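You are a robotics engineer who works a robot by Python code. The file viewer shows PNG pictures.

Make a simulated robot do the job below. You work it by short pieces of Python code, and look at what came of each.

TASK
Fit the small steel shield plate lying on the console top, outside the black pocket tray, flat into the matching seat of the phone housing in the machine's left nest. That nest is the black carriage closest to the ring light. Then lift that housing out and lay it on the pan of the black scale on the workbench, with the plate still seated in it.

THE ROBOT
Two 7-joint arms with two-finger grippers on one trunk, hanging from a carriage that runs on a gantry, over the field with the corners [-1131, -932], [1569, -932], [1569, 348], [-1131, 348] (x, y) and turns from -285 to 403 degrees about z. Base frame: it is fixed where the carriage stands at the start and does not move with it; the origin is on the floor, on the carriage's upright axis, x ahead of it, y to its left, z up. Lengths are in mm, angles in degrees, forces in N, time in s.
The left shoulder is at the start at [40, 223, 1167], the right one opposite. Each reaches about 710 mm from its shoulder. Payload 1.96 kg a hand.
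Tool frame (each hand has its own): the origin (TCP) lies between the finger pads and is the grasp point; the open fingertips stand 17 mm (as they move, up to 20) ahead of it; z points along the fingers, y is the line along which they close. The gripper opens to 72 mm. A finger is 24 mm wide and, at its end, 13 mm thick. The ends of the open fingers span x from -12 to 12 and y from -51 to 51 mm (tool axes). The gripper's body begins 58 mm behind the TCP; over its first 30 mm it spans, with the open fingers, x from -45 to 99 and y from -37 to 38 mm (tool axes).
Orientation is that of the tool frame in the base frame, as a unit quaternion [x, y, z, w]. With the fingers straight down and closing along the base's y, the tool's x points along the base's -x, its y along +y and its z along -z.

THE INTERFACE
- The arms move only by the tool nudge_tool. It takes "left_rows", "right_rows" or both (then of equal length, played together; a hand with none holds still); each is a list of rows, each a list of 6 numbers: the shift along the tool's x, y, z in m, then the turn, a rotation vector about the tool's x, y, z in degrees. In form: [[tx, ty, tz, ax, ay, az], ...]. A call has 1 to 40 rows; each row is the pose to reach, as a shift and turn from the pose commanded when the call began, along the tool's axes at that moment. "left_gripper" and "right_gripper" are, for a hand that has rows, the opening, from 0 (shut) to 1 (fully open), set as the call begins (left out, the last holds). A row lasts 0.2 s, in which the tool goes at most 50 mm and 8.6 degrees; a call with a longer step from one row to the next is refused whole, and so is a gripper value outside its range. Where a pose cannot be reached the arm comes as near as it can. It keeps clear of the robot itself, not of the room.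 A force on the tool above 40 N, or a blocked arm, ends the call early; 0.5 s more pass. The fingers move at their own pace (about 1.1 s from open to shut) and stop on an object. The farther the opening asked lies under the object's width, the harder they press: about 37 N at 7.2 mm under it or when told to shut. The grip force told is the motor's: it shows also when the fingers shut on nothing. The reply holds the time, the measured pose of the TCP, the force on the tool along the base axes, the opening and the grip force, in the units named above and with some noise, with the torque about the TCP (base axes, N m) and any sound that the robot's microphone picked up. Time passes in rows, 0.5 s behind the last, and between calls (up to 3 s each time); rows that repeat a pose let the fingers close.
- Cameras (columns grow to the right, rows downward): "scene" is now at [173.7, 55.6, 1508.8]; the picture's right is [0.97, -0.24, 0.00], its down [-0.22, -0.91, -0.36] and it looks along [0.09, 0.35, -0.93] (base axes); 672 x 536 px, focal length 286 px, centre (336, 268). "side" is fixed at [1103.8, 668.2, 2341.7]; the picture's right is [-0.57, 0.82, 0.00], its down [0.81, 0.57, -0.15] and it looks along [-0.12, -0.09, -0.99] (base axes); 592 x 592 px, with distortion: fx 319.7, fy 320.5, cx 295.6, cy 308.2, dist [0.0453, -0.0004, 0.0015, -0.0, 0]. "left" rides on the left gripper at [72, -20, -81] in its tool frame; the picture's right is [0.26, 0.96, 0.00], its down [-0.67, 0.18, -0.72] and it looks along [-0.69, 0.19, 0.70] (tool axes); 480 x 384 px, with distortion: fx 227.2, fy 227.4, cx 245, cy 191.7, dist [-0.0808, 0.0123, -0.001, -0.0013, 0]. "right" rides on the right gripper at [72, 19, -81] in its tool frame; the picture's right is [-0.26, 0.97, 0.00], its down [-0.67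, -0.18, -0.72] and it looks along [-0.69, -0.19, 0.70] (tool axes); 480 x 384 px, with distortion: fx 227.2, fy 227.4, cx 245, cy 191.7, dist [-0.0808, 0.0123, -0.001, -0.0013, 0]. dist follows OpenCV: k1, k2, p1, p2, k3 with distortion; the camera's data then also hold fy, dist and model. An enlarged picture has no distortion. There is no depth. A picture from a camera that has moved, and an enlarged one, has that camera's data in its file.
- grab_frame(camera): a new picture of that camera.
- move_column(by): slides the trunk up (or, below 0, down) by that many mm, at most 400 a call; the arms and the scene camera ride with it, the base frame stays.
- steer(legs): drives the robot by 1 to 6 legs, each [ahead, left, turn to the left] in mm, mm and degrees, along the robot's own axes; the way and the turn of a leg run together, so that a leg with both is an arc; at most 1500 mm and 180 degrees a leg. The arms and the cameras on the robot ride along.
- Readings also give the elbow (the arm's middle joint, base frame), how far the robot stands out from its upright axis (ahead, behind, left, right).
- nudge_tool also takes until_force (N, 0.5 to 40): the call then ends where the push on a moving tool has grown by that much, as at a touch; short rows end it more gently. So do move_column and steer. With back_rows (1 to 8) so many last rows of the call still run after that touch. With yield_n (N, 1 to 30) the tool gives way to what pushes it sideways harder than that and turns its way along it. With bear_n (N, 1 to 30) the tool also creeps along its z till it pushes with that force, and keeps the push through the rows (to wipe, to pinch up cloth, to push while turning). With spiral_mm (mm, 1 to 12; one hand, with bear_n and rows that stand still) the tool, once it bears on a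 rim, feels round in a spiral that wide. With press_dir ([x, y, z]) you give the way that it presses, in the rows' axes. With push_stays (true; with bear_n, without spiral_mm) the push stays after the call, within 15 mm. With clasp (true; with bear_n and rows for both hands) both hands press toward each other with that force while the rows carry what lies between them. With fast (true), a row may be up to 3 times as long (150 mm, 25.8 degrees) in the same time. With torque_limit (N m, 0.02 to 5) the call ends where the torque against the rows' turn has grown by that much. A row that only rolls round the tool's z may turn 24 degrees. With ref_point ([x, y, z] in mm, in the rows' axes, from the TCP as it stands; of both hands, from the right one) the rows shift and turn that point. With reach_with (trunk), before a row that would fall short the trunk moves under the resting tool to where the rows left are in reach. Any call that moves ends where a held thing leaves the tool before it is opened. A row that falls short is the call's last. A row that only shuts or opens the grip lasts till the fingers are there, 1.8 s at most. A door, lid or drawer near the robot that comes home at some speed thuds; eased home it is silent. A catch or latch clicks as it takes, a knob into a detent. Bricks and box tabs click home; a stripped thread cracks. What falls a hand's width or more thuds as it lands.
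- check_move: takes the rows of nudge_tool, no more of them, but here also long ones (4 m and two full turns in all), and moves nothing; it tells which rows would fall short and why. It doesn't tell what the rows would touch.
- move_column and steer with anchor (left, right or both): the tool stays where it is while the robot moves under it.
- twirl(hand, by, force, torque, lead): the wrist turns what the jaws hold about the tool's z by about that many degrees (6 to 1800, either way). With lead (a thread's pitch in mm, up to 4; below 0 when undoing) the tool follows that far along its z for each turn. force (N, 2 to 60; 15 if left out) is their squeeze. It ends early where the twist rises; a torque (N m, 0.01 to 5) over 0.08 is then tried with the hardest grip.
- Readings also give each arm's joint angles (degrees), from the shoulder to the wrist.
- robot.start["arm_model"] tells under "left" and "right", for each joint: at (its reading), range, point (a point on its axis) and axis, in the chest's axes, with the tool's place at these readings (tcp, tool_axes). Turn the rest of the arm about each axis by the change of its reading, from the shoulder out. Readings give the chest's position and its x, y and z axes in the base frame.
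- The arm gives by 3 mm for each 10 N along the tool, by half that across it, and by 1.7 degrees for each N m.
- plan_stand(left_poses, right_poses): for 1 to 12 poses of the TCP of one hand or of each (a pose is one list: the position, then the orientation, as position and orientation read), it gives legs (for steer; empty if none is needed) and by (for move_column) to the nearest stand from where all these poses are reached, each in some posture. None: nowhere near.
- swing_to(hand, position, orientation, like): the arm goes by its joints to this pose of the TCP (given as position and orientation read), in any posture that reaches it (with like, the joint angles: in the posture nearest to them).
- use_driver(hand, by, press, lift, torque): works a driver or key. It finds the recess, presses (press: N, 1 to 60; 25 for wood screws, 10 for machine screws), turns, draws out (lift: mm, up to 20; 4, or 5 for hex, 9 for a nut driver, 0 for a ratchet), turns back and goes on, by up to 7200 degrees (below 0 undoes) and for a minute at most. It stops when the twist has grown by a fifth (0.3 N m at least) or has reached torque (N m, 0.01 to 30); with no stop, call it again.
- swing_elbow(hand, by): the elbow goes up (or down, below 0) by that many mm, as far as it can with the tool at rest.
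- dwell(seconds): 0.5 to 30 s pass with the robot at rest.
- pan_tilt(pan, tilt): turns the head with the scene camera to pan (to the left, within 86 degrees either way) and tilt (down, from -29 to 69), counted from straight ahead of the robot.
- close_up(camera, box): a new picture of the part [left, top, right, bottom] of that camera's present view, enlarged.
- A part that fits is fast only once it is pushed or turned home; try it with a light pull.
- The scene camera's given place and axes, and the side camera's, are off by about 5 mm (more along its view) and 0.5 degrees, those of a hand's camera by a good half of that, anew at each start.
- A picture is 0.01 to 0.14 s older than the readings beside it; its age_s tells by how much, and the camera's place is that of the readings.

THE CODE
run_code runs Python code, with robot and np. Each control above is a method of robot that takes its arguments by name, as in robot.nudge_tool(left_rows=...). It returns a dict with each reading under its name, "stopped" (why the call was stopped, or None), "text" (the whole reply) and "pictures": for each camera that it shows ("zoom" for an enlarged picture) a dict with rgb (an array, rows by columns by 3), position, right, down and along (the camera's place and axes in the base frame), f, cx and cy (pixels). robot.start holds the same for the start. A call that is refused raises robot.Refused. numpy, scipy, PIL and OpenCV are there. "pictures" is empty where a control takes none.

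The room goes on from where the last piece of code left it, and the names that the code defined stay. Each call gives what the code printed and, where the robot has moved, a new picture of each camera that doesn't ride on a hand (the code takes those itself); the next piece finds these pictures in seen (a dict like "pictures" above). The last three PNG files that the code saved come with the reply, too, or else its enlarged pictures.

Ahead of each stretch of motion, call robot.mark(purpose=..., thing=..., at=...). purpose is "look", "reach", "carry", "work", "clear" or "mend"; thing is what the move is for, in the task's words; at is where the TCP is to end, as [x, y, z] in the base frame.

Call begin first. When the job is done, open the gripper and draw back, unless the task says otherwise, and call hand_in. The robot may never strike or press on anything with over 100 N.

Request:
begin()

```text
The code runs in /workdir/runs/start0.
t: 0.0
left_position: [274.4, 289.7, 1067.9]
left_orientation: [0.001, 1.0, 0.0, 0.0]
left_force: [0.2, 0.2, 0.8]
left_torque: [-0.02, -0.01, -0.01]
left_finger_gap: 71.6
left_gripper_force: 0.0
left_joint angles: [169.5, -16.0, -31.1, 134.9, -25.7, -41.1, -11.9]
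left_elbow: [110.7, 162.7, 1413.9]
right_position: [367.7, 1.6, 1085.4]
right_orientation: [0.0, 1.0, 0.001, 0.0]
right_force: [0.4, -0.1, -0.1]
right_torque: [0.01, 0.03, -0.03]
right_finger_gap: 72.1
right_gripper_force: 0.1
right_joint angles: [143.9, -6.5, 52.1, 89.5, 43.7, -53.7, 10.3]
right_elbow: [202.5, -172.6, 1363.8]
trunk travel left (down, up): [-490.0, 350.0]
robot x, y, heading: [1.6, 0.7, 0.1]
stands out: [413.0, 94.0, 342.0, 280.0]
chest position: [-0.7, -0.5, 1166.3]
chest axes: [[1.0, 0.0, 0.0], [0.0, 1.0, 0.0], [0.0, 0.0, 1.0]]
head pan, tilt: [76.2, 68.8]
at 0 s; pictures: scene, side
```

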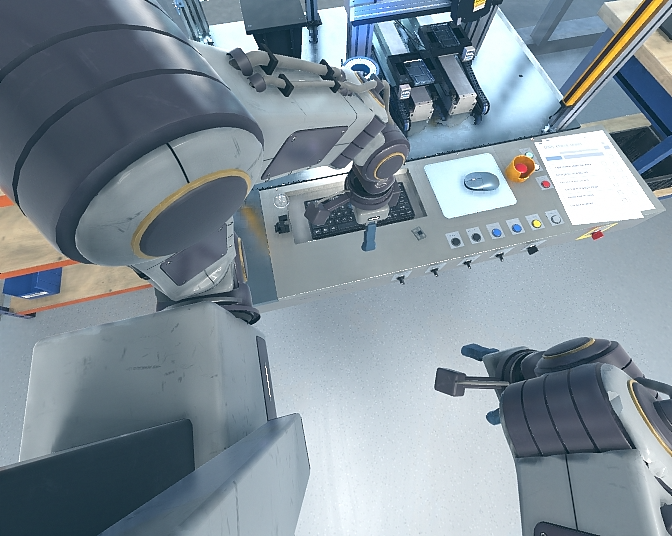

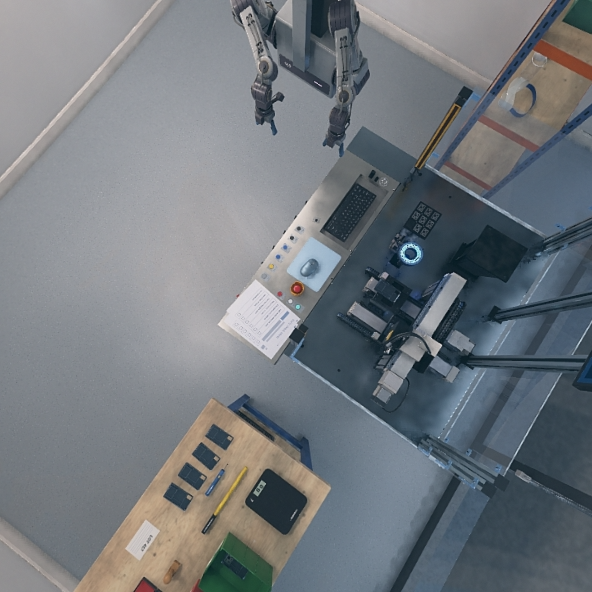

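```python
import numpy as np, cv2
from PIL import Image
print(robot.start.keys())
for k,v in robot.start['pictures'].items():
    print(k,{a:(b if a!='rgb' else b.shape) for a,b in v.items()})
print(robot.start['arm_model'])
def save(p,name):
    Image.fromarray(p['rgb'] if isinstance(p,dict) else p).save(name)
def zoom(cam,box,name=None):
    r=robot.close_up(camera=cam,box=box)
    p=r['pictures']['zoom']
    if name: save(p,name)
    return p
z1=zoom('scene',[380,190,470,262],'a.png')
print({a:(b if a!='rgb' else b.shape) for a,b in z1.items()})
z2=zoom('scene',[340,10,500,138],'b.png')
z3=zoom('side',[330,190,470,330],'c.png')
```

```text
dict_keys(['stopped', 'text', 't', 'left_position', 'left_orientation', 'left_force', 'left_torque', 'left_finger_gap', 'left_gripper_force', 'left_joint angles', 'left_elbow', 'right_position', 'right_orientation', 'right_force', 'right_torque', 'right_finger_gap', 'right_gripper_force', 'right_joint angles', 'right_elbow', 'trunk travel left (down, up)', 'robot x, y, heading', 'stands out', 'chest position', 'chest axes', 'head pan, tilt', 'pictures', 'arm_model'])
scene {'position': array([ 173.7,   55.6, 1508.8]), 'right': array([ 0.9711, -0.2387,  0.    ]), 'down': array([-0.2225, -0.9051, -0.3624]), 'along': array([ 0.0865,  0.3519, -0.932 ]), 'f': 286.5, 'cx': 336.0, 'cy': 268.0, 'age_s': 0.042, 'rgb': (536, 672, 3)}
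right {'position': array([ 294.9,   21.5, 1166.4]), 'right': array([2.612e-01, 9.653e-01, 5.000e-04]), 'down': array([ 0.674 , -0.1827,  0.7158]), 'along': array([ 0.691 , -0.1866, -0.6983]), 'f': 227.2, 'cx': 245.0, 'cy': 191.7, 'fy': 227.4, 'dist': array([-0.0808,  0.0123, -0.001 , -0.0013,  0.    ]), 'model': 'radial', 'age_s': 0.023, 'rgb': (384, 480, 3)}
left {'position': array([ 203.2,  270.2, 1146.7]), 'right': array([-2.629e-01,  9.648e-01, -9.000e-04]), 'down': array([0.6749, 0.1845, 0.7145]), 'along': array([ 0.6895,  0.1872, -0.6997]), 'f': 227.2, 'cx': 245.0, 'cy': 191.7, 'fy': 227.4, 'dist': array([-0.0808,  0.0123, -0.001 , -0.0013,  0.    ]), 'model': 'radial', 'age_s': 0.034, 'rgb': (384, 480, 3)}
side {'position': array([1103.8,  668.2, 2341.7]), 'right': array([-0.5721,  0.8202,  0.    ]), 'down': array([ 0.8107,  0.5654, -0.152 ]), 'along': array([-0.1247, -0.087 , -0.9884]), 'f': 319.7, 'cx': 295.6, 'cy': 308.2, 'fy': 320.5, 'dist': array([ 0.0453, -0.0004,  0.0015, -0.    ,  0.    ]), 'model': 'radial', 'age_s': 0.051, 'rgb': (592, 592, 3)}
{'left': {'at': [169.47, -16.0, -31.15, 134.91, -25.69, -41.13, -11.93], 'range': [[-66.0, 170.0], [-23.0, 147.0], [-147.0, 147.0], [2.0, 144.0], [-84.0, 84.0], [-115.0, 115.0], [-172.0, 172.0]], 'point': [[40.0, 157.9, 0.0], [40.0, 222.7, 0.0], [53.7, 201.1, 73.9], [109.9, 164.6, 245.8], [230.3, 280.5, 125.6], [275.0, 289.9, 73.4], [275.0, 289.9, 18.4]], 'axis': [[0.0, -1.0, 0.0], [-0.9832, 0.0, 0.1828], [-0.1757, 0.2757, -0.9451], [-0.4654, 0.8227, 0.3265], [0.7369, 0.1558, 0.6578], [0.2068, -0.9784, 0.0], [0.0, 0.0, 1.0]], 'slides': [False, False, False, False, False, False, False], 'tcp': [275.0, 289.9, -99.6], 'tool_axes': [[-1.0, -0.0001, 0.0], [-0.0001, 1.0, 0.0], [0.0, 0.0, -1.0]]}, 'right': {'at': [143.92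, -6.47, 52.06, 89.54, 43.68, -53.71, 10.33], 'range': [[-66.0, 170.0], [-23.0, 147.0], [-147.0, 147.0], [2.0, 144.0], [-84.0, 84.0], [-115.0, 115.0], [-172.0, 172.0]], 'point': [[40.0, -157.9, 0.0], [40.0, -222.7, 0.0], [85.8, -213.9, 62.8], [204.8, -171.6, 197.2], [312.6, -8.6, 132.4], [367.7, 1.5, 91.4], [367.7, 1.5, 36.4]], 'axis': [[0.0, -1.0, 0.0], [0.8081, 0.0, -0.589], [0.5852, 0.1127, 0.803], [-0.6782, 0.6109, 0.4085], [-0.5817, -0.1064, -0.8064], [0.1802, -0.9836, -0.0001], [0.0007, 0.0002, -1.0]], 'slides': [False, False, False, False, False, False, False], 'tcp': [367.8, 1.6, -81.6], 'tool_axes': [[-1.0, -0.0008, -0.0007], [-0.0008, 1.0, 0.0002], [0.0007, 0.0002, -1.0]]}}
{'position': array([ 173.7,   55.6, 1508.8]), 'right': array([ 0.9711, -0.2387,  0.    ]), 'down': array([-0.2225, -0.9051, -0.3624]), 'along': array([ 0.0865,  0.3519, -0.932 ]), 'f': 2132.7, 'cx': -326.6, 'cy': 580.7, 'age_s': 0.042, 'rgb': (536, 672, 3)}
at 0 s; pictures: a.png, b.png, c.png
```

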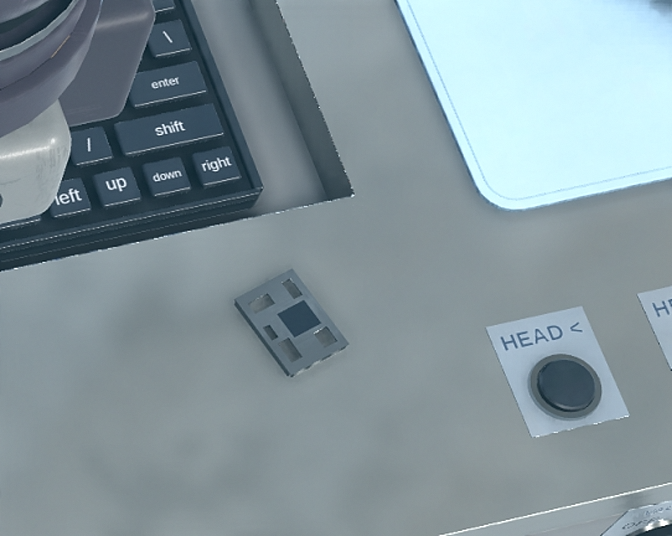

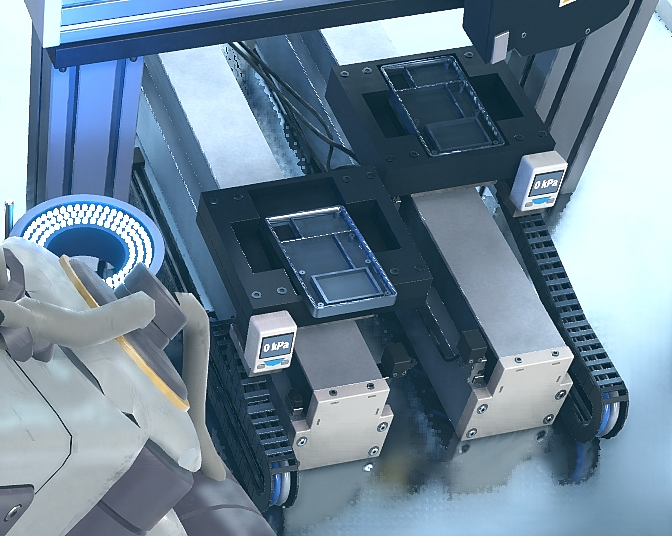

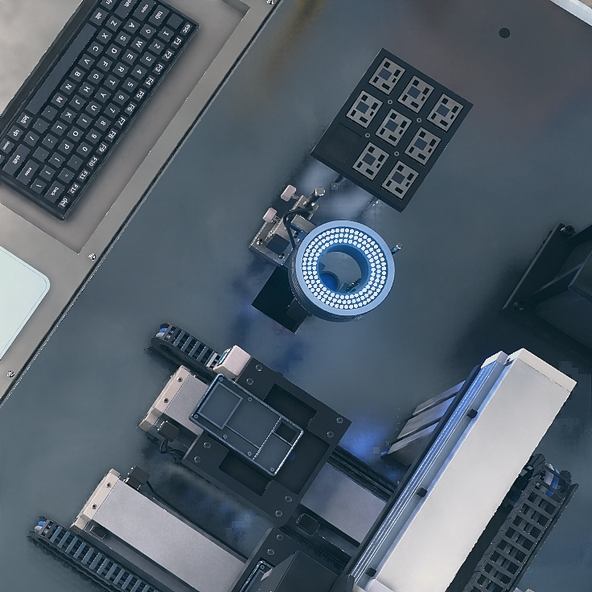

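```python
zs_pl=zoom('scene',[404,222,434,246],'a.png')
zs_h=zoom('scene',[392,52,442,92],'b.png')
zd_h=zoom('side',[368,270,412,314],'c.png')
```

```text
at 0 s; pictures: a.png, b.png, c.png
```

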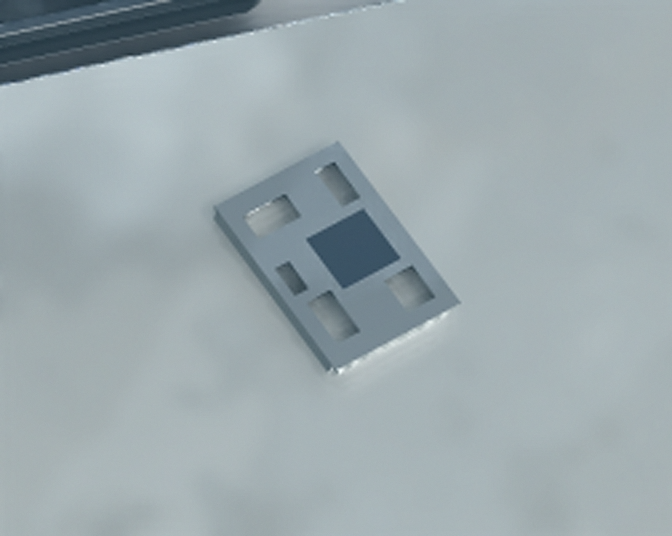

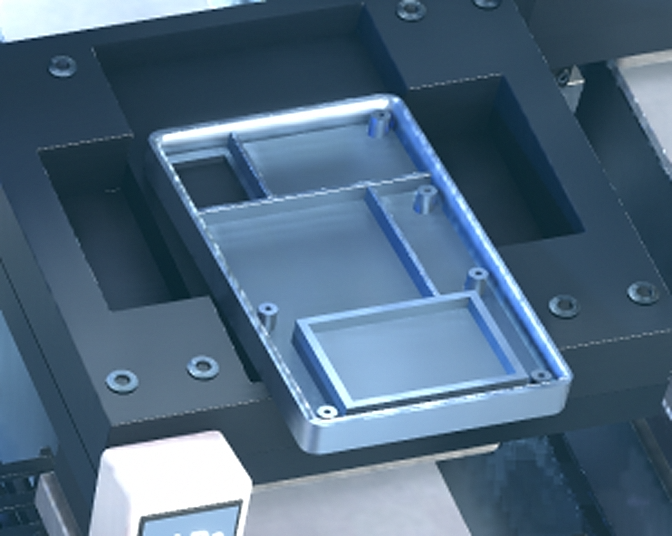

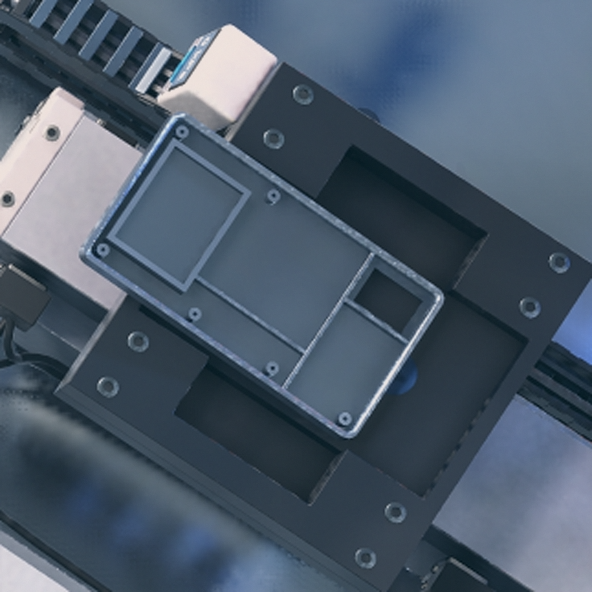

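```python
zd_pl=zoom('side',[302,206,330,234],'a.png')
zd_sc=zoom('side',[230,455,320,545],'b.png')
zd_b=zoom('side',[150,410,260,520],'c.png')
```

```text
at 0 s; pictures: a.png, b.png, c.png
```

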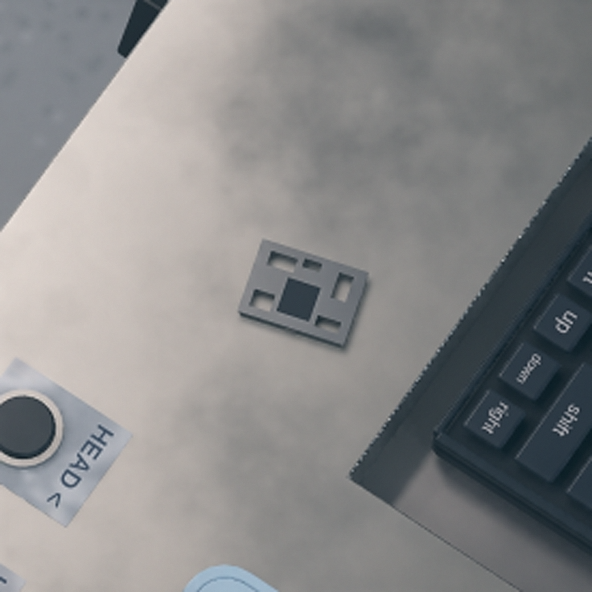

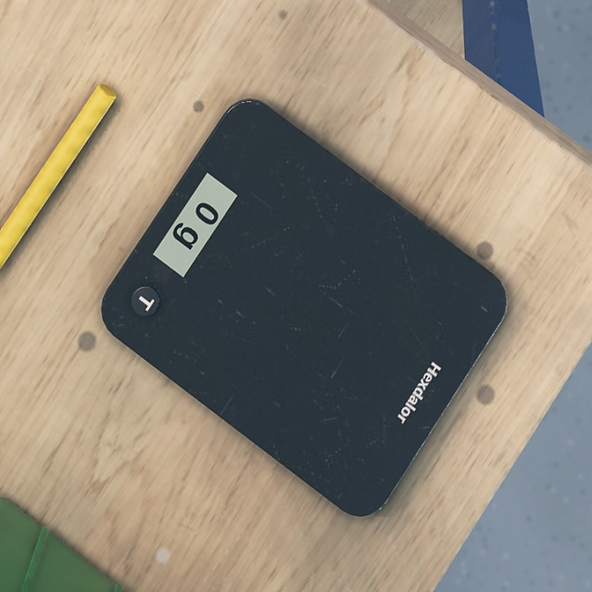

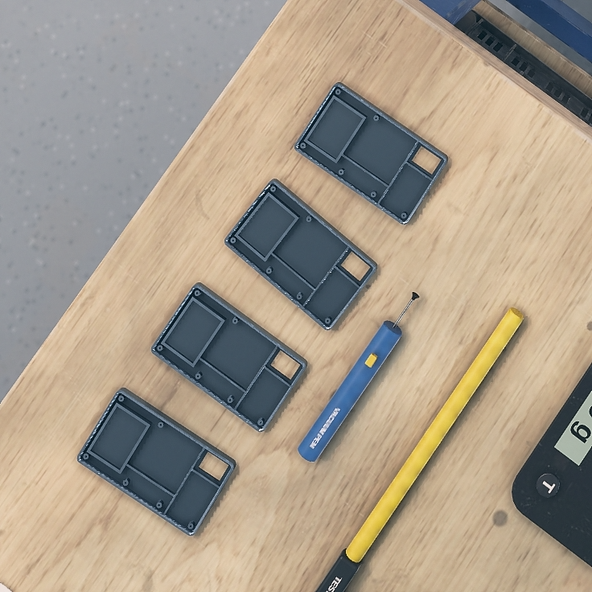

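```python
from scipy.spatial.transform import Rotation as Rot
np.set_printoptions(precision=2,suppress=True,linewidth=150)
def ray(p,uv):
    uv=np.array(uv,float)
    fy=p.get('fy',p['f'])
    if 'dist' in p and p['dist'] is not None:
        K=np.array([[p['f'],0,p['cx']],[0,fy,p['cy']],[0,0,1]])
        x,y=cv2.undistortPointsIter(uv.reshape(1,1,2),K,np.array(p['dist']),None,None,(3,50,1e-9)).ravel()
    else:
        x=(uv[0]-p['cx'])/p['f'];y=(uv[1]-p['cy'])/fy
    d=np.array(p['along'])+x*np.array(p['right'])+y*np.array(p['down'])
    return np.array(p['position'],float),d/np.linalg.norm(d)
def proj(p,P):
    P=np.atleast_2d(P)-p['position']
    c=np.stack([P@p['right'],P@p['down'],P@p['along']],1)
    fy=p.get('fy',p['f'])
    K=np.array([[p['f'],0,p['cx']],[0,fy,p['cy']],[0,0,1]])
    d=np.array(p['dist']) if 'dist' in p else np.zeros(5)
    return cv2.projectPoints(c.astype(float),np.zeros(3),np.zeros(3),K,d)[0].reshape(-1,2)
def tri(*obs):
    A=np.zeros((3,3));b=np.zeros(3);R=[]
    for p,uv in obs:
        o,d=ray(p,uv);M=np.eye(3)-np.outer(d,d);A+=M;b+=M@o;R.append((o,M))
    X=np.linalg.solve(A,b)
    return X,max(np.linalg.norm(M@(X-o)) for o,M in R)
def onz(p,uv,z):
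    o,d=ray(p,uv);return o+d*(z-o[2])/d[2]
print('plate')
for a,b in [((215,206),(369,271)),((338,142),(343,343)),((461,302),(239,312)),((334,368),(263,239))]:
    print(tri((zs_pl,a),(zd_pl,b)))
print('housing bosses')
for a,b in [((328,411),(181,131)),((541,375),(102,249)),((268,310),(272,196)),((478,273),(194,314)),((426,191),(271,369)),((380,116),(345,419))]:
    print(tri((zs_h,a),(zd_h,b)))
print('seat outer')
for a,b in [((296,320),(252,191)),((476,291),(186,292)),((529,376),(106,238)),((347,407),(174,139))]:
    print(tri((zs_h,a),(zd_h,b)))
print('nest screws')
for a,b in [((122,380),(302,94)),((202,366),(273,138)),((564,305),(138,341)),((643,292),(107,386)),((62,66),(530,307)),((411,9),(395,511))]:
    print(tri((zs_h,a),(zd_h,b)))
for c in ['left','right']:
    save(robot.start['pictures'][c],c+'.png')
```

```text
plate
(array([465.08, 376.18, 815.49]), np.float64(0.08667979689456225))
(array([489.81, 382.99, 815.38]), np.float64(0.08795927546931583))
(array([499.9 , 349.49, 814.3 ]), np.float64(0.368859052902792))
(array([474.92, 342.31, 814.45]), np.float64(0.16643051558151054))
housing bosses
(array([595.85, 787.33, 922.91]), np.float64(0.6363040866959137))
(array([645.27, 787.35, 922.68]), np.float64(0.8139600671459496))
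(array([596.06, 824.88, 919.79]), np.float64(0.5249972407240308))
(array([645.47, 824.95, 920.06]), np.float64(0.741773742304516))
(array([645.63, 856.6 , 917.56]), np.float64(0.5857096812414724))
(array([645.5 , 886.09, 915.74]), np.float64(0.8875646134621363))
seat outer
(array([599.42, 818.02, 921.82]), np.float64(0.8320260038109772))
(array([641.56, 818.18, 921.52]), np.float64(1.27856257535667))
(array([641.7 , 786.32, 923.79]), np.float64(0.8252565992296349))
(array([599.81, 786.79, 923.56]), np.float64(0.7031005824807901))
nest screws
(array([559.22, 814.72, 916.95]), np.float64(0.3346096048585))
(array([577.84, 814.78, 917.  ]), np.float64(0.43619627777901065))
(array([663.05, 814.78, 916.83]), np.float64(0.8611027030961782))
(array([681.87, 814.57, 916.78]), np.float64(0.8295030053138467))
(array([578.22, 916.49, 918.05]), np.float64(0.6170749823984716))
(array([663.18, 915.95, 918.37]), np.float64(0.9048090963326695))
at 0 s; pictures: left.png, right.png
```

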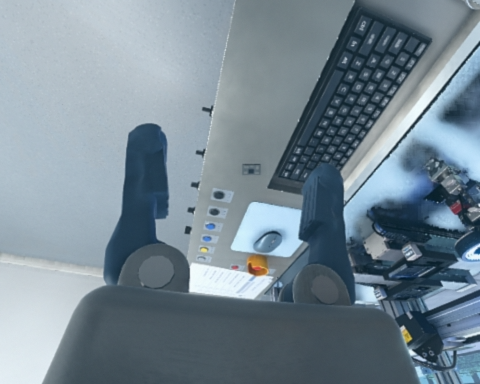

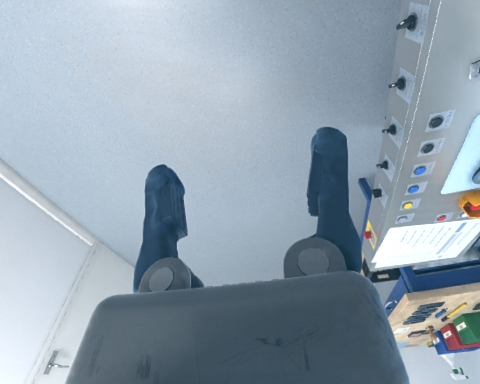

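```python
zs_n=zoom('scene',[380,15,492,104],'a.png')
zd_n=zoom('side',[350,255,448,353],'b.png')
zd_all=zoom('side',[200,100,560,460],'c.png')
```

```text
at 0 s; pictures: a.png, b.png, c.png
```

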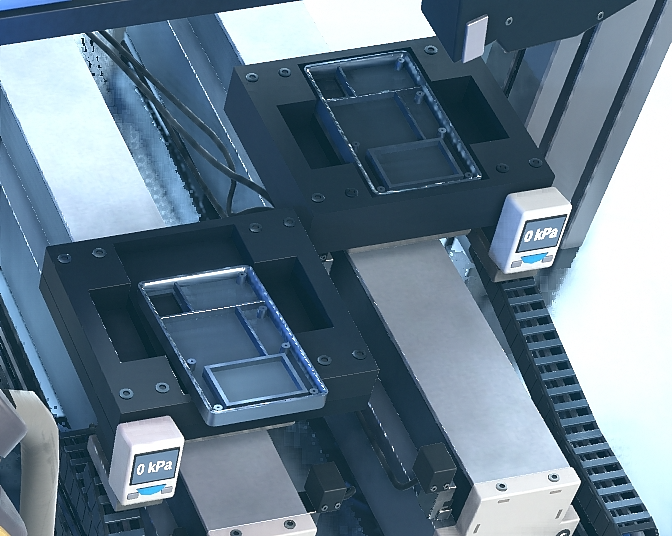

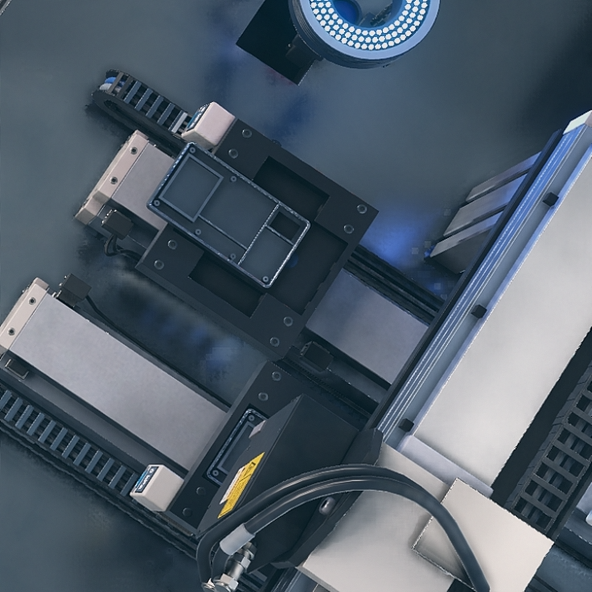

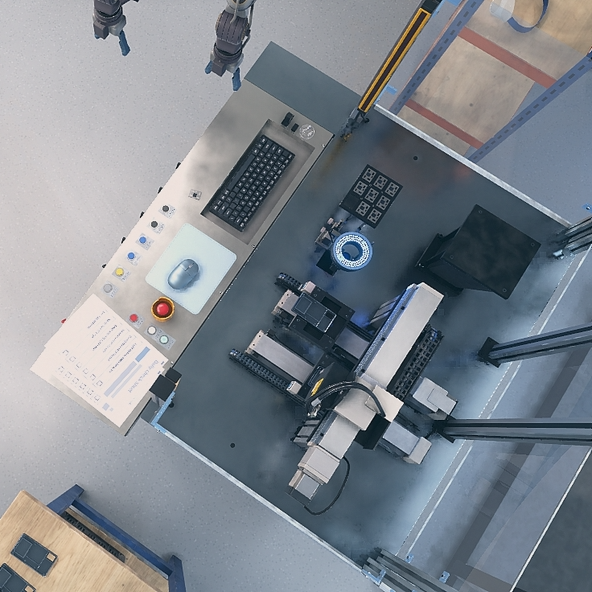

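```python
zl_n=zoom('left',[360,200,480,296],'a.png')
zl_pl=zoom('left',[226,150,276,190],'b.png')
zr_b=zoom('right',[380,280,480,360],'c.png')
```

```text
at 0 s; pictures: a.png, b.png, c.png
```

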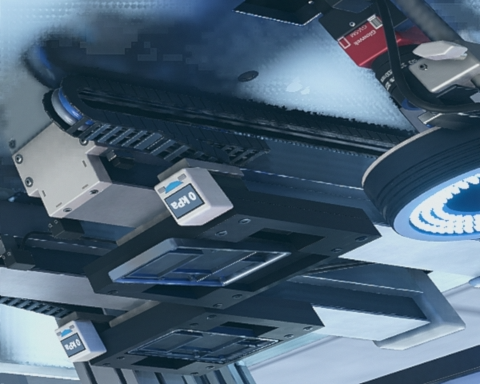

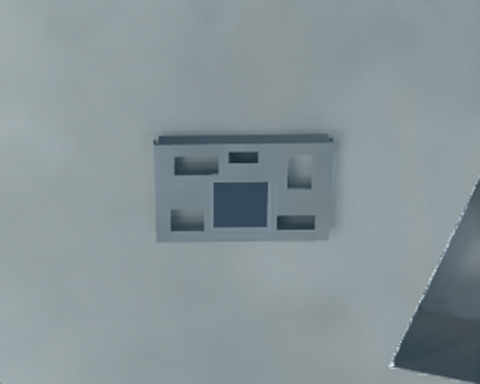

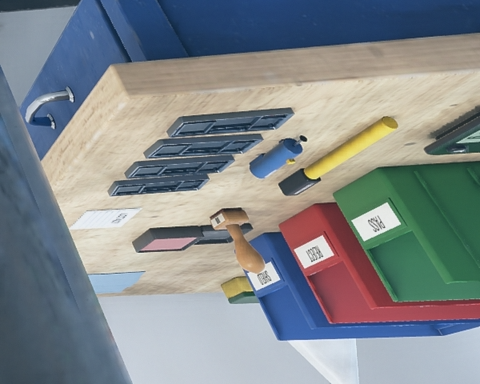

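```python
zl_h=zoom('left',[380,240,440,288],'a.png')
zs_r=zoom('scene',[420,18,470,58],'b.png')
zr_b2=zoom('right',[420,280,480,328],'c.png')
zt=917
print('nest outer',[onz(zd_h,uv,zt) for uv in [(284,62),(57,389),(230,140),(126,294)]])
print('left notch',[onz(zd_h,uv,zt) for uv in [(352,145),(488,234),(451,288),(316,198)]])
print('right notch',[onz(zd_h,uv,zt) for uv in [(209,359),(174,412),(310,505),(345,450)]])
print('pocket back',[onz(zd_h,uv,zt) for uv in [(529,341),(422,500)]])
print('scene: pocket',[onz(zs_h,uv,zt) for uv in [(93,47),(366,3),(133,135),(38,150),(109,311),(210,296),(250,382),(107,425),(408,89),(503,73),(585,232)]])
print('housing rim side',[onz(zd_h,uv,z) for uv,z in [((175,111),925),((77,256),925),((447,293),916),((350,442),916)]])
```

```text
nest outer [array([553.03, 803.97, 917.  ]), array([691.74, 801.95, 917.  ]), array([586.38, 803.52, 917.  ]), array([651.19, 803.37, 917.  ])]
left notch [array([564.26, 838.26, 917.  ]), array([564.09, 892.23, 917.  ]), array([586.96, 891.85, 917.  ]), array([586.73, 838.08, 917.  ])]
right notch [array([653.99, 838.2 , 917.  ]), array([675.92, 838.3 , 917.  ]), array([676.53, 892.48, 917.  ]), array([654.1 , 892.12, 917.  ])]
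pocket back [array([587.38, 922.95, 917.  ]), array([653.73, 922.22, 917.  ])]
scene: pocket [array([588.31, 921.93, 917.  ]), array([655.22, 921.46, 917.  ]), array([587.6 , 890.74, 917.  ]), array([564.83, 891.06, 917.  ]), array([563.61, 836.17, 917.  ]), array([587.18, 835.41, 917.  ]), array([586.73, 806.91, 917.  ]), array([551.59, 801.5 , 917.  ]), array([654.37, 890.63, 917.  ]), array([677.65, 890.62, 917.  ]), array([676.56, 835.18, 917.  ])]
housing rim side [array([591.43, 782.21, 925.  ]), array([652.19, 782.16, 925.  ]), array([588.82, 891.82, 916.  ]), array([650.53, 892.2 , 916.  ])]
at 0 s; pictures: a.png, b.png, c.png
```

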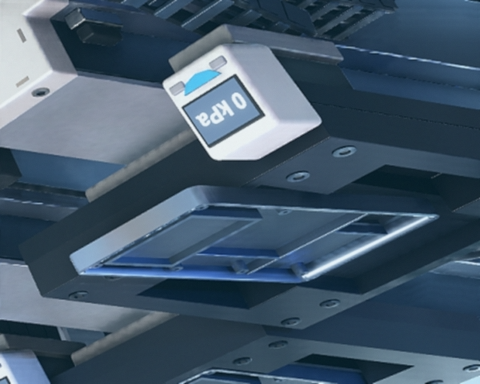

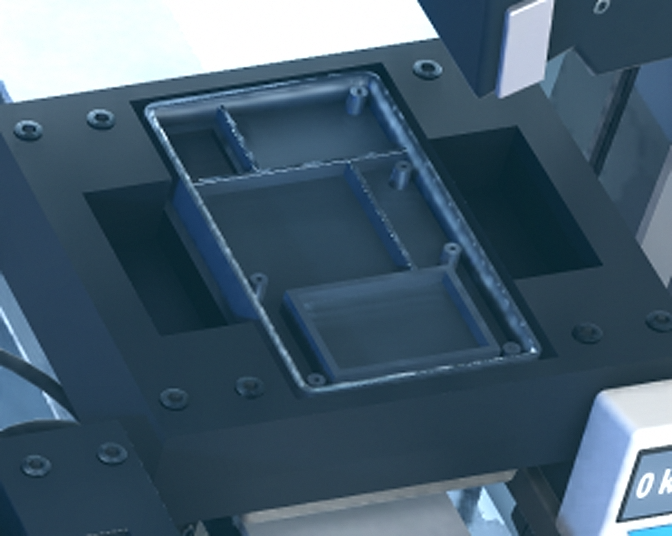

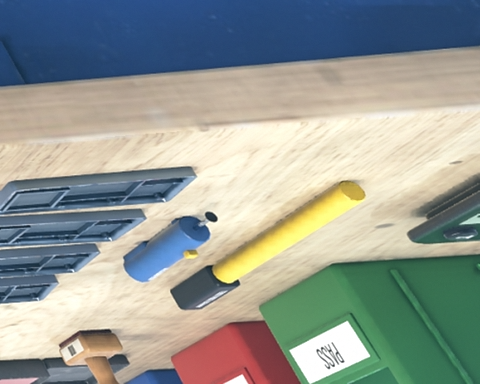

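```python
zs_top=zoom('scene',[330,0,530,160],'a.png')
zs_f=zoom('scene',[450,330,510,378],'b.png')
zs_f2=zoom('scene',[345,215,395,255],'c.png')
```

```text
at 0 s; pictures: a.png, b.png, c.png
```

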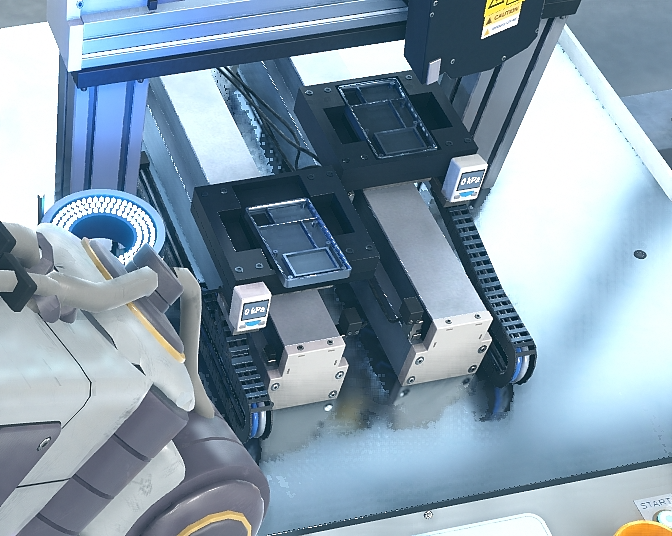

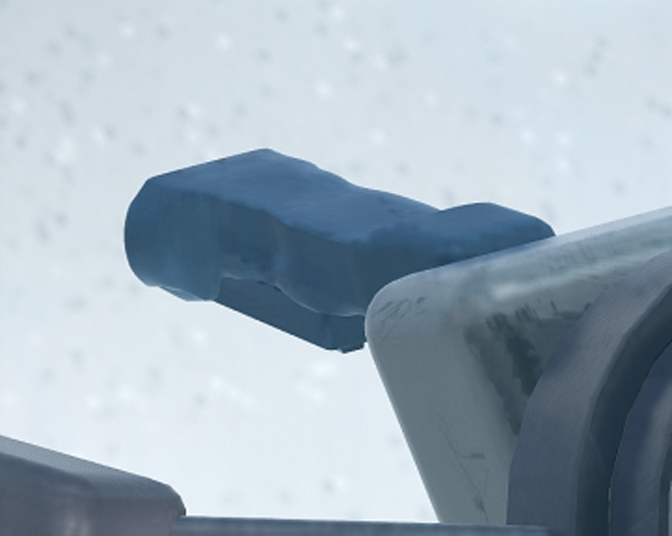

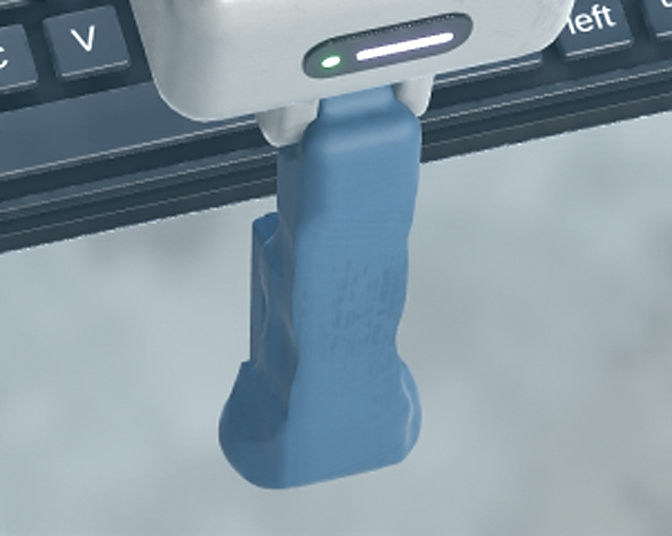

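```python
zl_f=zoom('left',[100,100,370,316],'a.png')
zd_r=zoom('side',[210,0,390,180],'b.png')
zs_rt=zoom('scene',[470,0,672,260],'c.png')
```

```text
at 0 s; pictures: a.png, b.png, c.png
```

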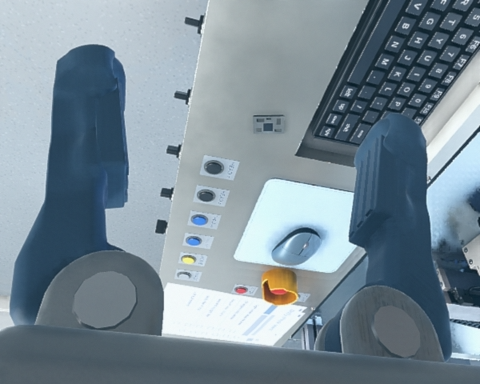

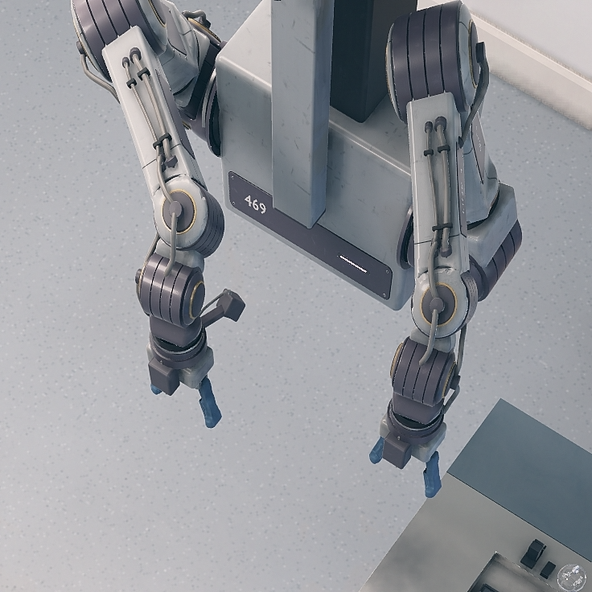

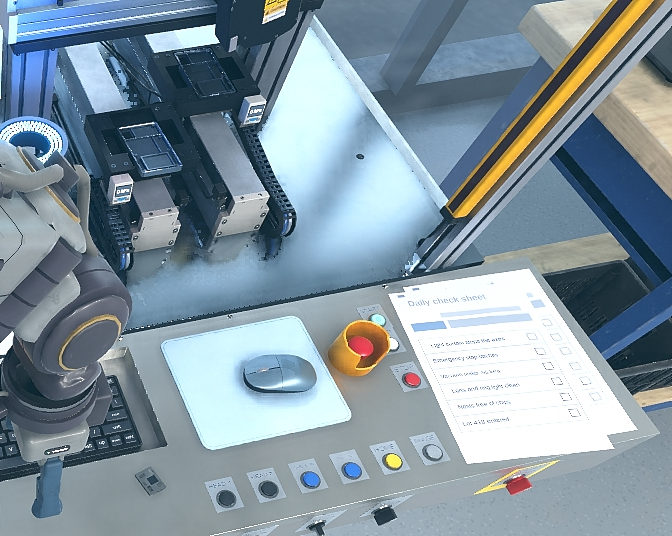

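```python
fl1=zoom('left',[95,115,235,227]); fl2=zoom('left',[260,150,400,262])
fr1=zoom('right',[95,150,235,262]); fr2=zoom('right',[260,115,400,227])
def gam(im,g=0.55): return (255*(im/255.)**g).astype(np.uint8)
save(gam(np.vstack([np.hstack([fl1['rgb'],fl2['rgb']]),np.hstack([fr1['rgb'],fr2['rgb']])])),'a.png')
zd_f=zoom('side',[316,118,356,158],'b.png')
zd_f2=zoom('side',[246,98,286,138],'c.png')
```

```text
at 0 s; pictures: a.png, b.png, c.png
```

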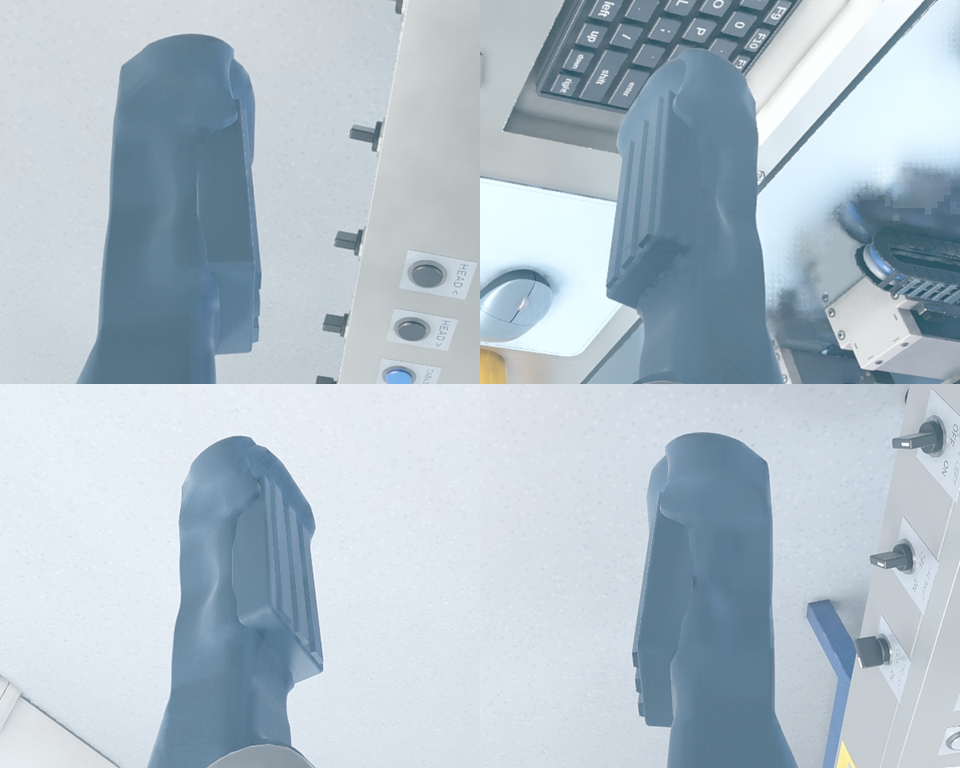

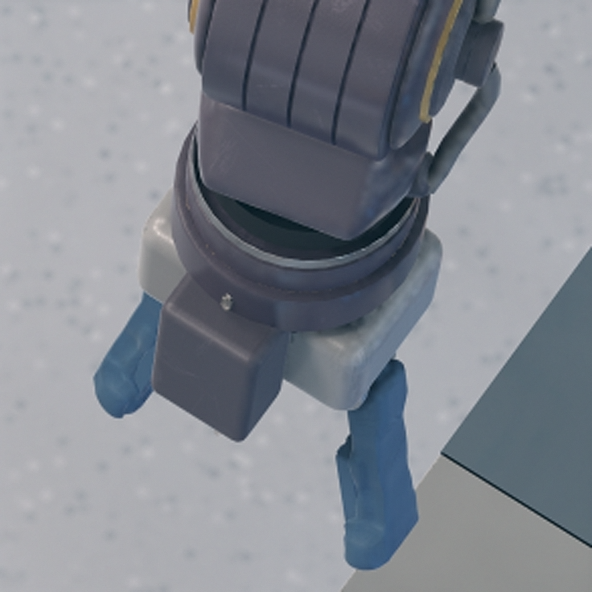

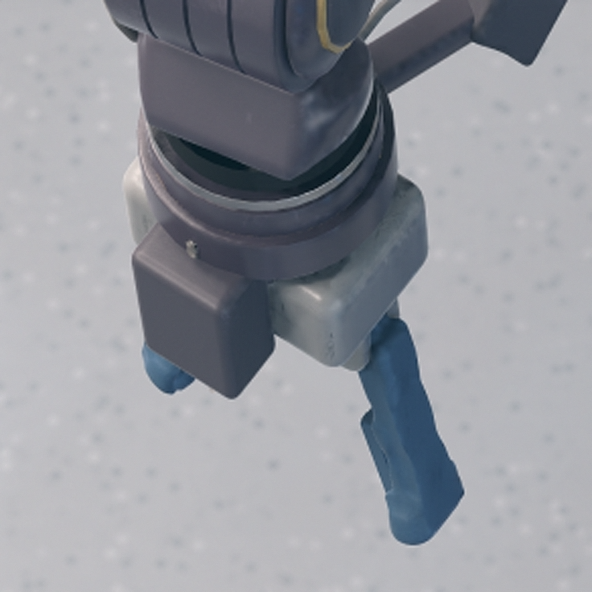

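```python
S=robot.start
def pose(r,h): return np.array(r[h+'_position'],float),Rot.from_quat(r[h+'_orientation']).as_matrix()
def intool(p,r,h):
    t,R=pose(r,h);q=dict(p)
    q['position']=R.T@(p['position']-t)
    for k in ['right','down','along']: q[k]=R.T@p[k]
    return q
a1=intool(fl1,S,'left');a2=intool(fl2,S,'left');b1=intool(fr1,S,'right');b2=intool(fr2,S,'right')
print(a1['position'],b1['position'],a2['position'],b2['position'])
for n,u,v in [('rear near',(251,262),(273,223)),('rear far',(252,351),(323,286)),('front near',(238,98),(258,94)),('notch',(235,57),(252,61))]:
    print('-y',n,tri((a1,u),(b1,v)))
for n,u,v in [('rear near',(176,235),(158,267)),('rear far',(127,296),(166,340)),('front near',(194,93),(181,110)),('notch',(192,61),(187,72))]:
    print('+y',n,tri((a2,u),(b2,v)))
L=intool(S['pictures']['left'],S,'left');Rr=intool(S['pictures']['right'],S,'right')
print('pivots',tri((L,(156,271)),(Rr,(161,279))),tri((L,(326,289)),(Rr,(314,261))))
print('ring',tri((zs_top,(103,222)),(z3,(343,267))))
print('beam front low left',tri((zs_top,(75,73)),(z3,(478,368))))
print('head low front left',tri((zs_top,(430,85)),(zd_n,(200,530))))
print('estop',tri((zs_rt,(359,346)),(zd_all,(161,309))))
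print('console corner',tri((zs_rt,(659,432)),(zd_all,(30,369))))
print('bench corner',tri((zs_rt,(521,8)),(S['pictures']['side'],(331,487))), tri((zr_b,(113,63)),(S['pictures']['side'],(211,398))))
print('pen tip',tri((zr_b2,(211,217)),(zd_b,(415,296))),'yellow',tri((zr_b2,(351,191)),(zd_b,(517,312))))
print('T',tri((zr_b2,(462,236)),(zd_sc,(145,301))))
print('gauge',tri((zs_h,(219,432)),(zd_h,(203,107))))
print('kbd recess corner',tri((z1,(353,196)),(zd_pl,(349,477)),(zl_pl,(391,367))))
```

```text
[ 71.16 -19.64 -78.8 ] [ 72.8   20.06 -80.96] [ 71.16 -19.64 -78.8 ] [ 72.8   20.06 -80.96]
-y rear near (array([  3.55, -32.65, -18.04]), np.float64(0.1404952833149279))
-y rear far (array([-10.78, -31.71, -19.67]), np.float64(0.5352967265803669))
-y front near (array([  5.8 , -40.87,   8.66]), np.float64(0.22121714701359194))
-y notch (array([  7.28, -43.12,  15.96]), np.float64(0.21934005975257584))
+y rear near (array([  7.53,  26.96, -22.42]), np.float64(0.2902181845089253))
+y rear far (array([ -6.87,  27.07, -22.24]), np.float64(0.40472661250278064))
+y front near (array([ 9.3 , 35.16,  4.12]), np.float64(0.10434326581409792))
+y notch (array([ 8.02, 38.13, 14.34]), np.float64(0.00916247601307742))
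pivots (array([  6.88, -27.73, -50.11]), np.float64(1.021152318783473)) (array([ 10.26,  23.43, -51.49]), np.float64(0.8189456928594427))
ring (array([434.92, 825.64, 969.08]), np.float64(2.2787527185071133))
beam front low left (array([455.08, 993.84, 985.5 ]), np.float64(2.413887198142785))
head low front left (array([814.92, 960.1 , 936.37]), np.float64(24.75424089453586))
estop (array([833.69, 484.22, 835.95]), np.float64(1.9257111031194696))
console corner (array([1189.94,  270.16,  810.11]), np.float64(1.635916520456362))
bench corner (array([1458.49, 1102.98,  859.76]), np.float64(3.0151230894682275)) (array([1472.02,  458.16,  819.68]), np.float64(4.949868148589859))
pen tip (array([1638.88,  682.8 ,  867.16]), np.float64(1.4830169006535494)) yellow (array([1602.91,  756.53,  865.15]), np.float64(1.8255954201722158))
T (array([1686.98,  850.58,  878.91]), np.float64(1.5604269095129375))
gauge (array([578.14, 792.48, 914.81]), np.float64(3.653966686101916))
kbd recess corner (array([522.92, 407.82, 805.18]), np.float64(5.2595041750834035))
at 0 s; pictures: none, as the robot has not moved
```

```python
from scipy.spatial.transform import Slerp
def Rdown(yaw): return Rot.from_euler('z',yaw,degrees=True).as_matrix()@np.diag([-1.,1,-1])
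def row(c,p,R):
    return list(c[1].T@(np.array(p)-c[0])/1000)+list(Rot.from_matrix(c[1].T@R).as_rotvec(degrees=True))
def ease(n): 
    s=np.arange(1,n+1)/n; return (1-np.cos(np.pi*s))/2
def bez(pts,s):
    pts=[np.array(p,float) for p in pts]
    while len(pts)>1: pts=[a*(1-s)+b*s for a,b in zip(pts[:-1],pts[1:])]
    return pts[0]
def path(c,ctrl,R,n):
    sl=Slerp([0,1],Rot.from_matrix([c[1],R]))
    return [[float(x) for x in row(c,bez([c[0]]+list(ctrl),s),sl(min(1,s)).as_matrix())] for s in ease(n)]
cmd=(np.array([275.,289.9,1067.4]),Rdown(0))
rows=path(cmd,[[470,358,1040],[482.4,362.7,830]],Rdown(16),14)
print(robot.check_move(left_rows=rows)['text'])
q90=list(Rot.from_matrix(Rdown(90)).as_quat())
print(robot.plan_stand(left_poses=[[620,740,945]+q90,[620,865,925]+q90,[620,865,1020]+q90])['text'])
print('post R base',tri((zs_rt,(411,268)),(zd_all,(145,415))))
side=S['pictures']['side']
for z in [812,1300,1400,1500]:
    print(z,'post L top',onz(side,(466,91),z),'base',onz(side,(408,181),z),'post R top',onz(side,(299,334),z))
for uv in [(240,88),(518,292),(368,528),(92,322),(237,196),(185,277),(145,301)]: print(onz(zd_sc,uv,877))
zz=zoom('side',[270,305,330,365],'a.png')
zz2=zoom('side',[180,440,340,592],'b.png')
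zz3=zoom('scene',[590,0,672,66],'c.png')
```

```text
every row is in reach
legs: [[300.0, 345.1, 0.0]]
by: 0.0
post R base (array([1089.99,  640.77,  756.33]), np.float64(30.568921506557412))
812 post L top [-541.4   607.69  812.  ] base [ 46.15 628.71 812.  ] post R top [1003.57  618.06  812.  ]
1300 post L top [ -16.55  626.99 1300.  ] base [ 383.56  641.31 1300.  ] post R top [1035.55  634.06 1300.  ]
1400 post L top [  91.    630.95 1400.  ] base [ 452.7   643.89 1400.  ] post R top [1042.1   637.33 1400.  ]
1500 post L top [ 198.55  634.91 1500.  ] base [ 521.84  646.47 1500.  ] post R top [1048.65  640.61 1500.  ]
[1548.15  827.22  877.  ]
[1546.19 1044.47  877.  ]
[1713.73 1045.21  877.  ]
[1716.24  831.71  877.  ]
[1602.36  863.76  877.  ]
[1660.71  864.72  877.  ]
[1686.86  852.12  877.  ]
at 0 s; pictures: scene, side, a.png, b.png, c.png
```

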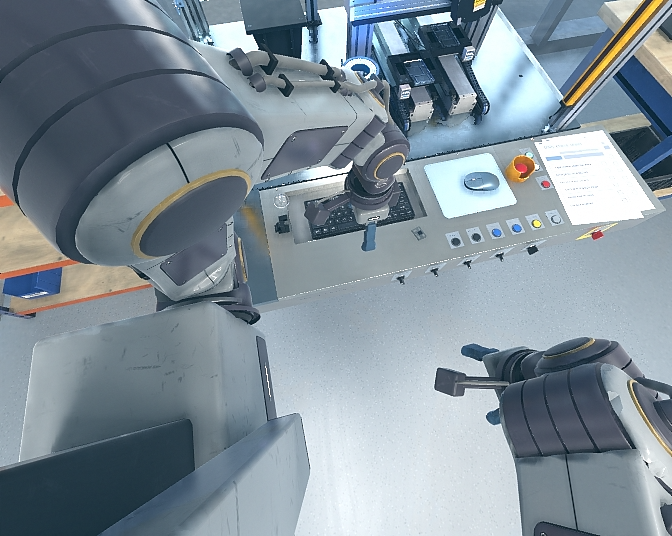

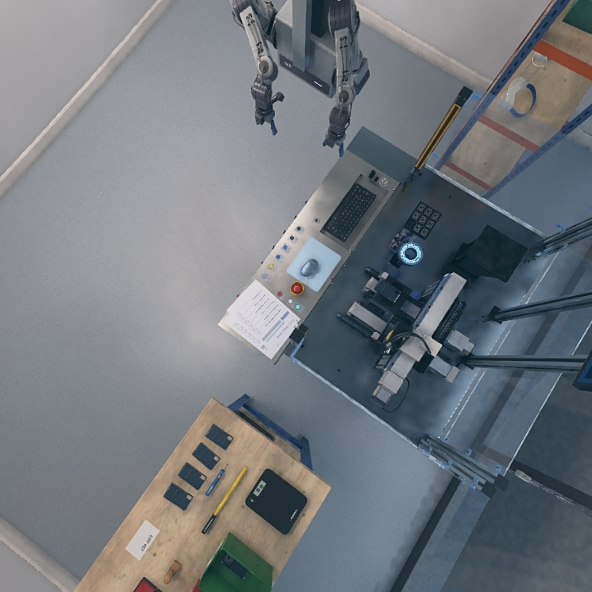

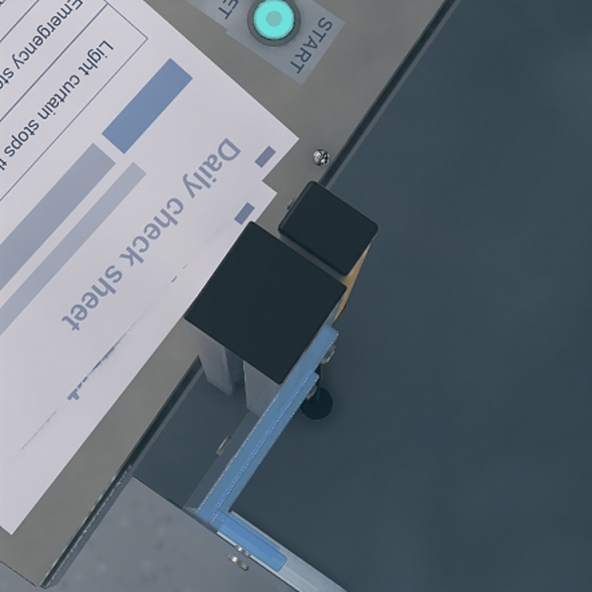

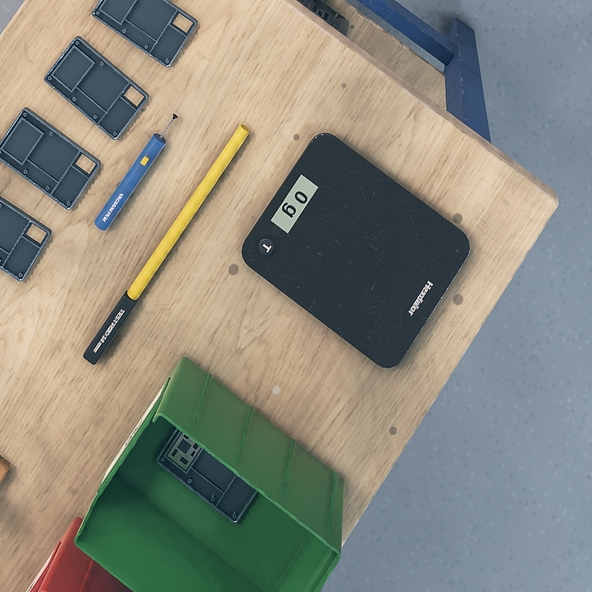

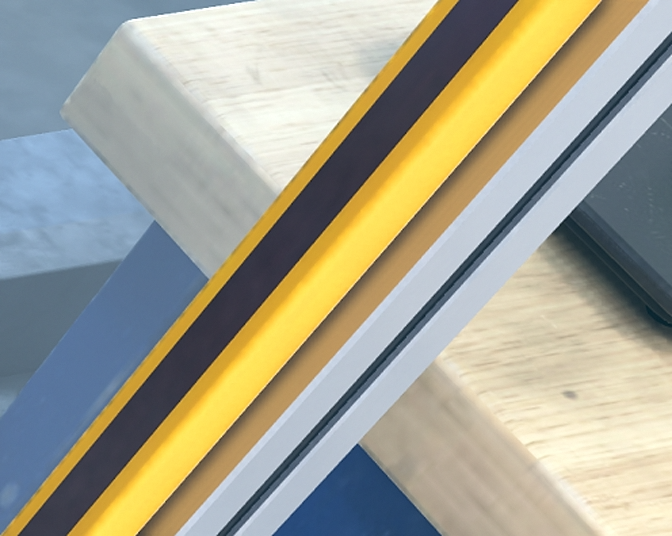

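```python
zb=zoom('side',[216,548,252,584],'a.png')
zc=zoom('scene',[530,125,660,229],'b.png')
def rect(p,c,ax,ay,w,h,s=10):
    u=(np.arange(int(w*s))+.5)/s-w/2; v=h/2-(np.arange(int(h*s))+.5)/s
    U,V=np.meshgrid(u,v)
    P=np.array(c)+U.reshape(-1,1)*np.array(ax)+V.reshape(-1,1)*np.array(ay)
    m=proj(p,P).astype(np.float32).reshape(U.shape+(2,))
    return cv2.remap(p['rgb'],m[...,0],m[...,1],cv2.INTER_CUBIC)
a=np.radians(106.2)
r1=rect(zd_h,[620.6,802.3,922.7],[1,0,0],[0,np.cos(.072),-np.sin(.072)],70,50,12)
r2=rect(zd_pl,[482.4,362.7,815],[np.cos(a),np.sin(a),0],[-np.sin(a),np.cos(a),0],70,40,12)
save(np.vstack([r1,r2]),'c.png')
```

```text
at 0 s; pictures: a.png, b.png, c.png
```

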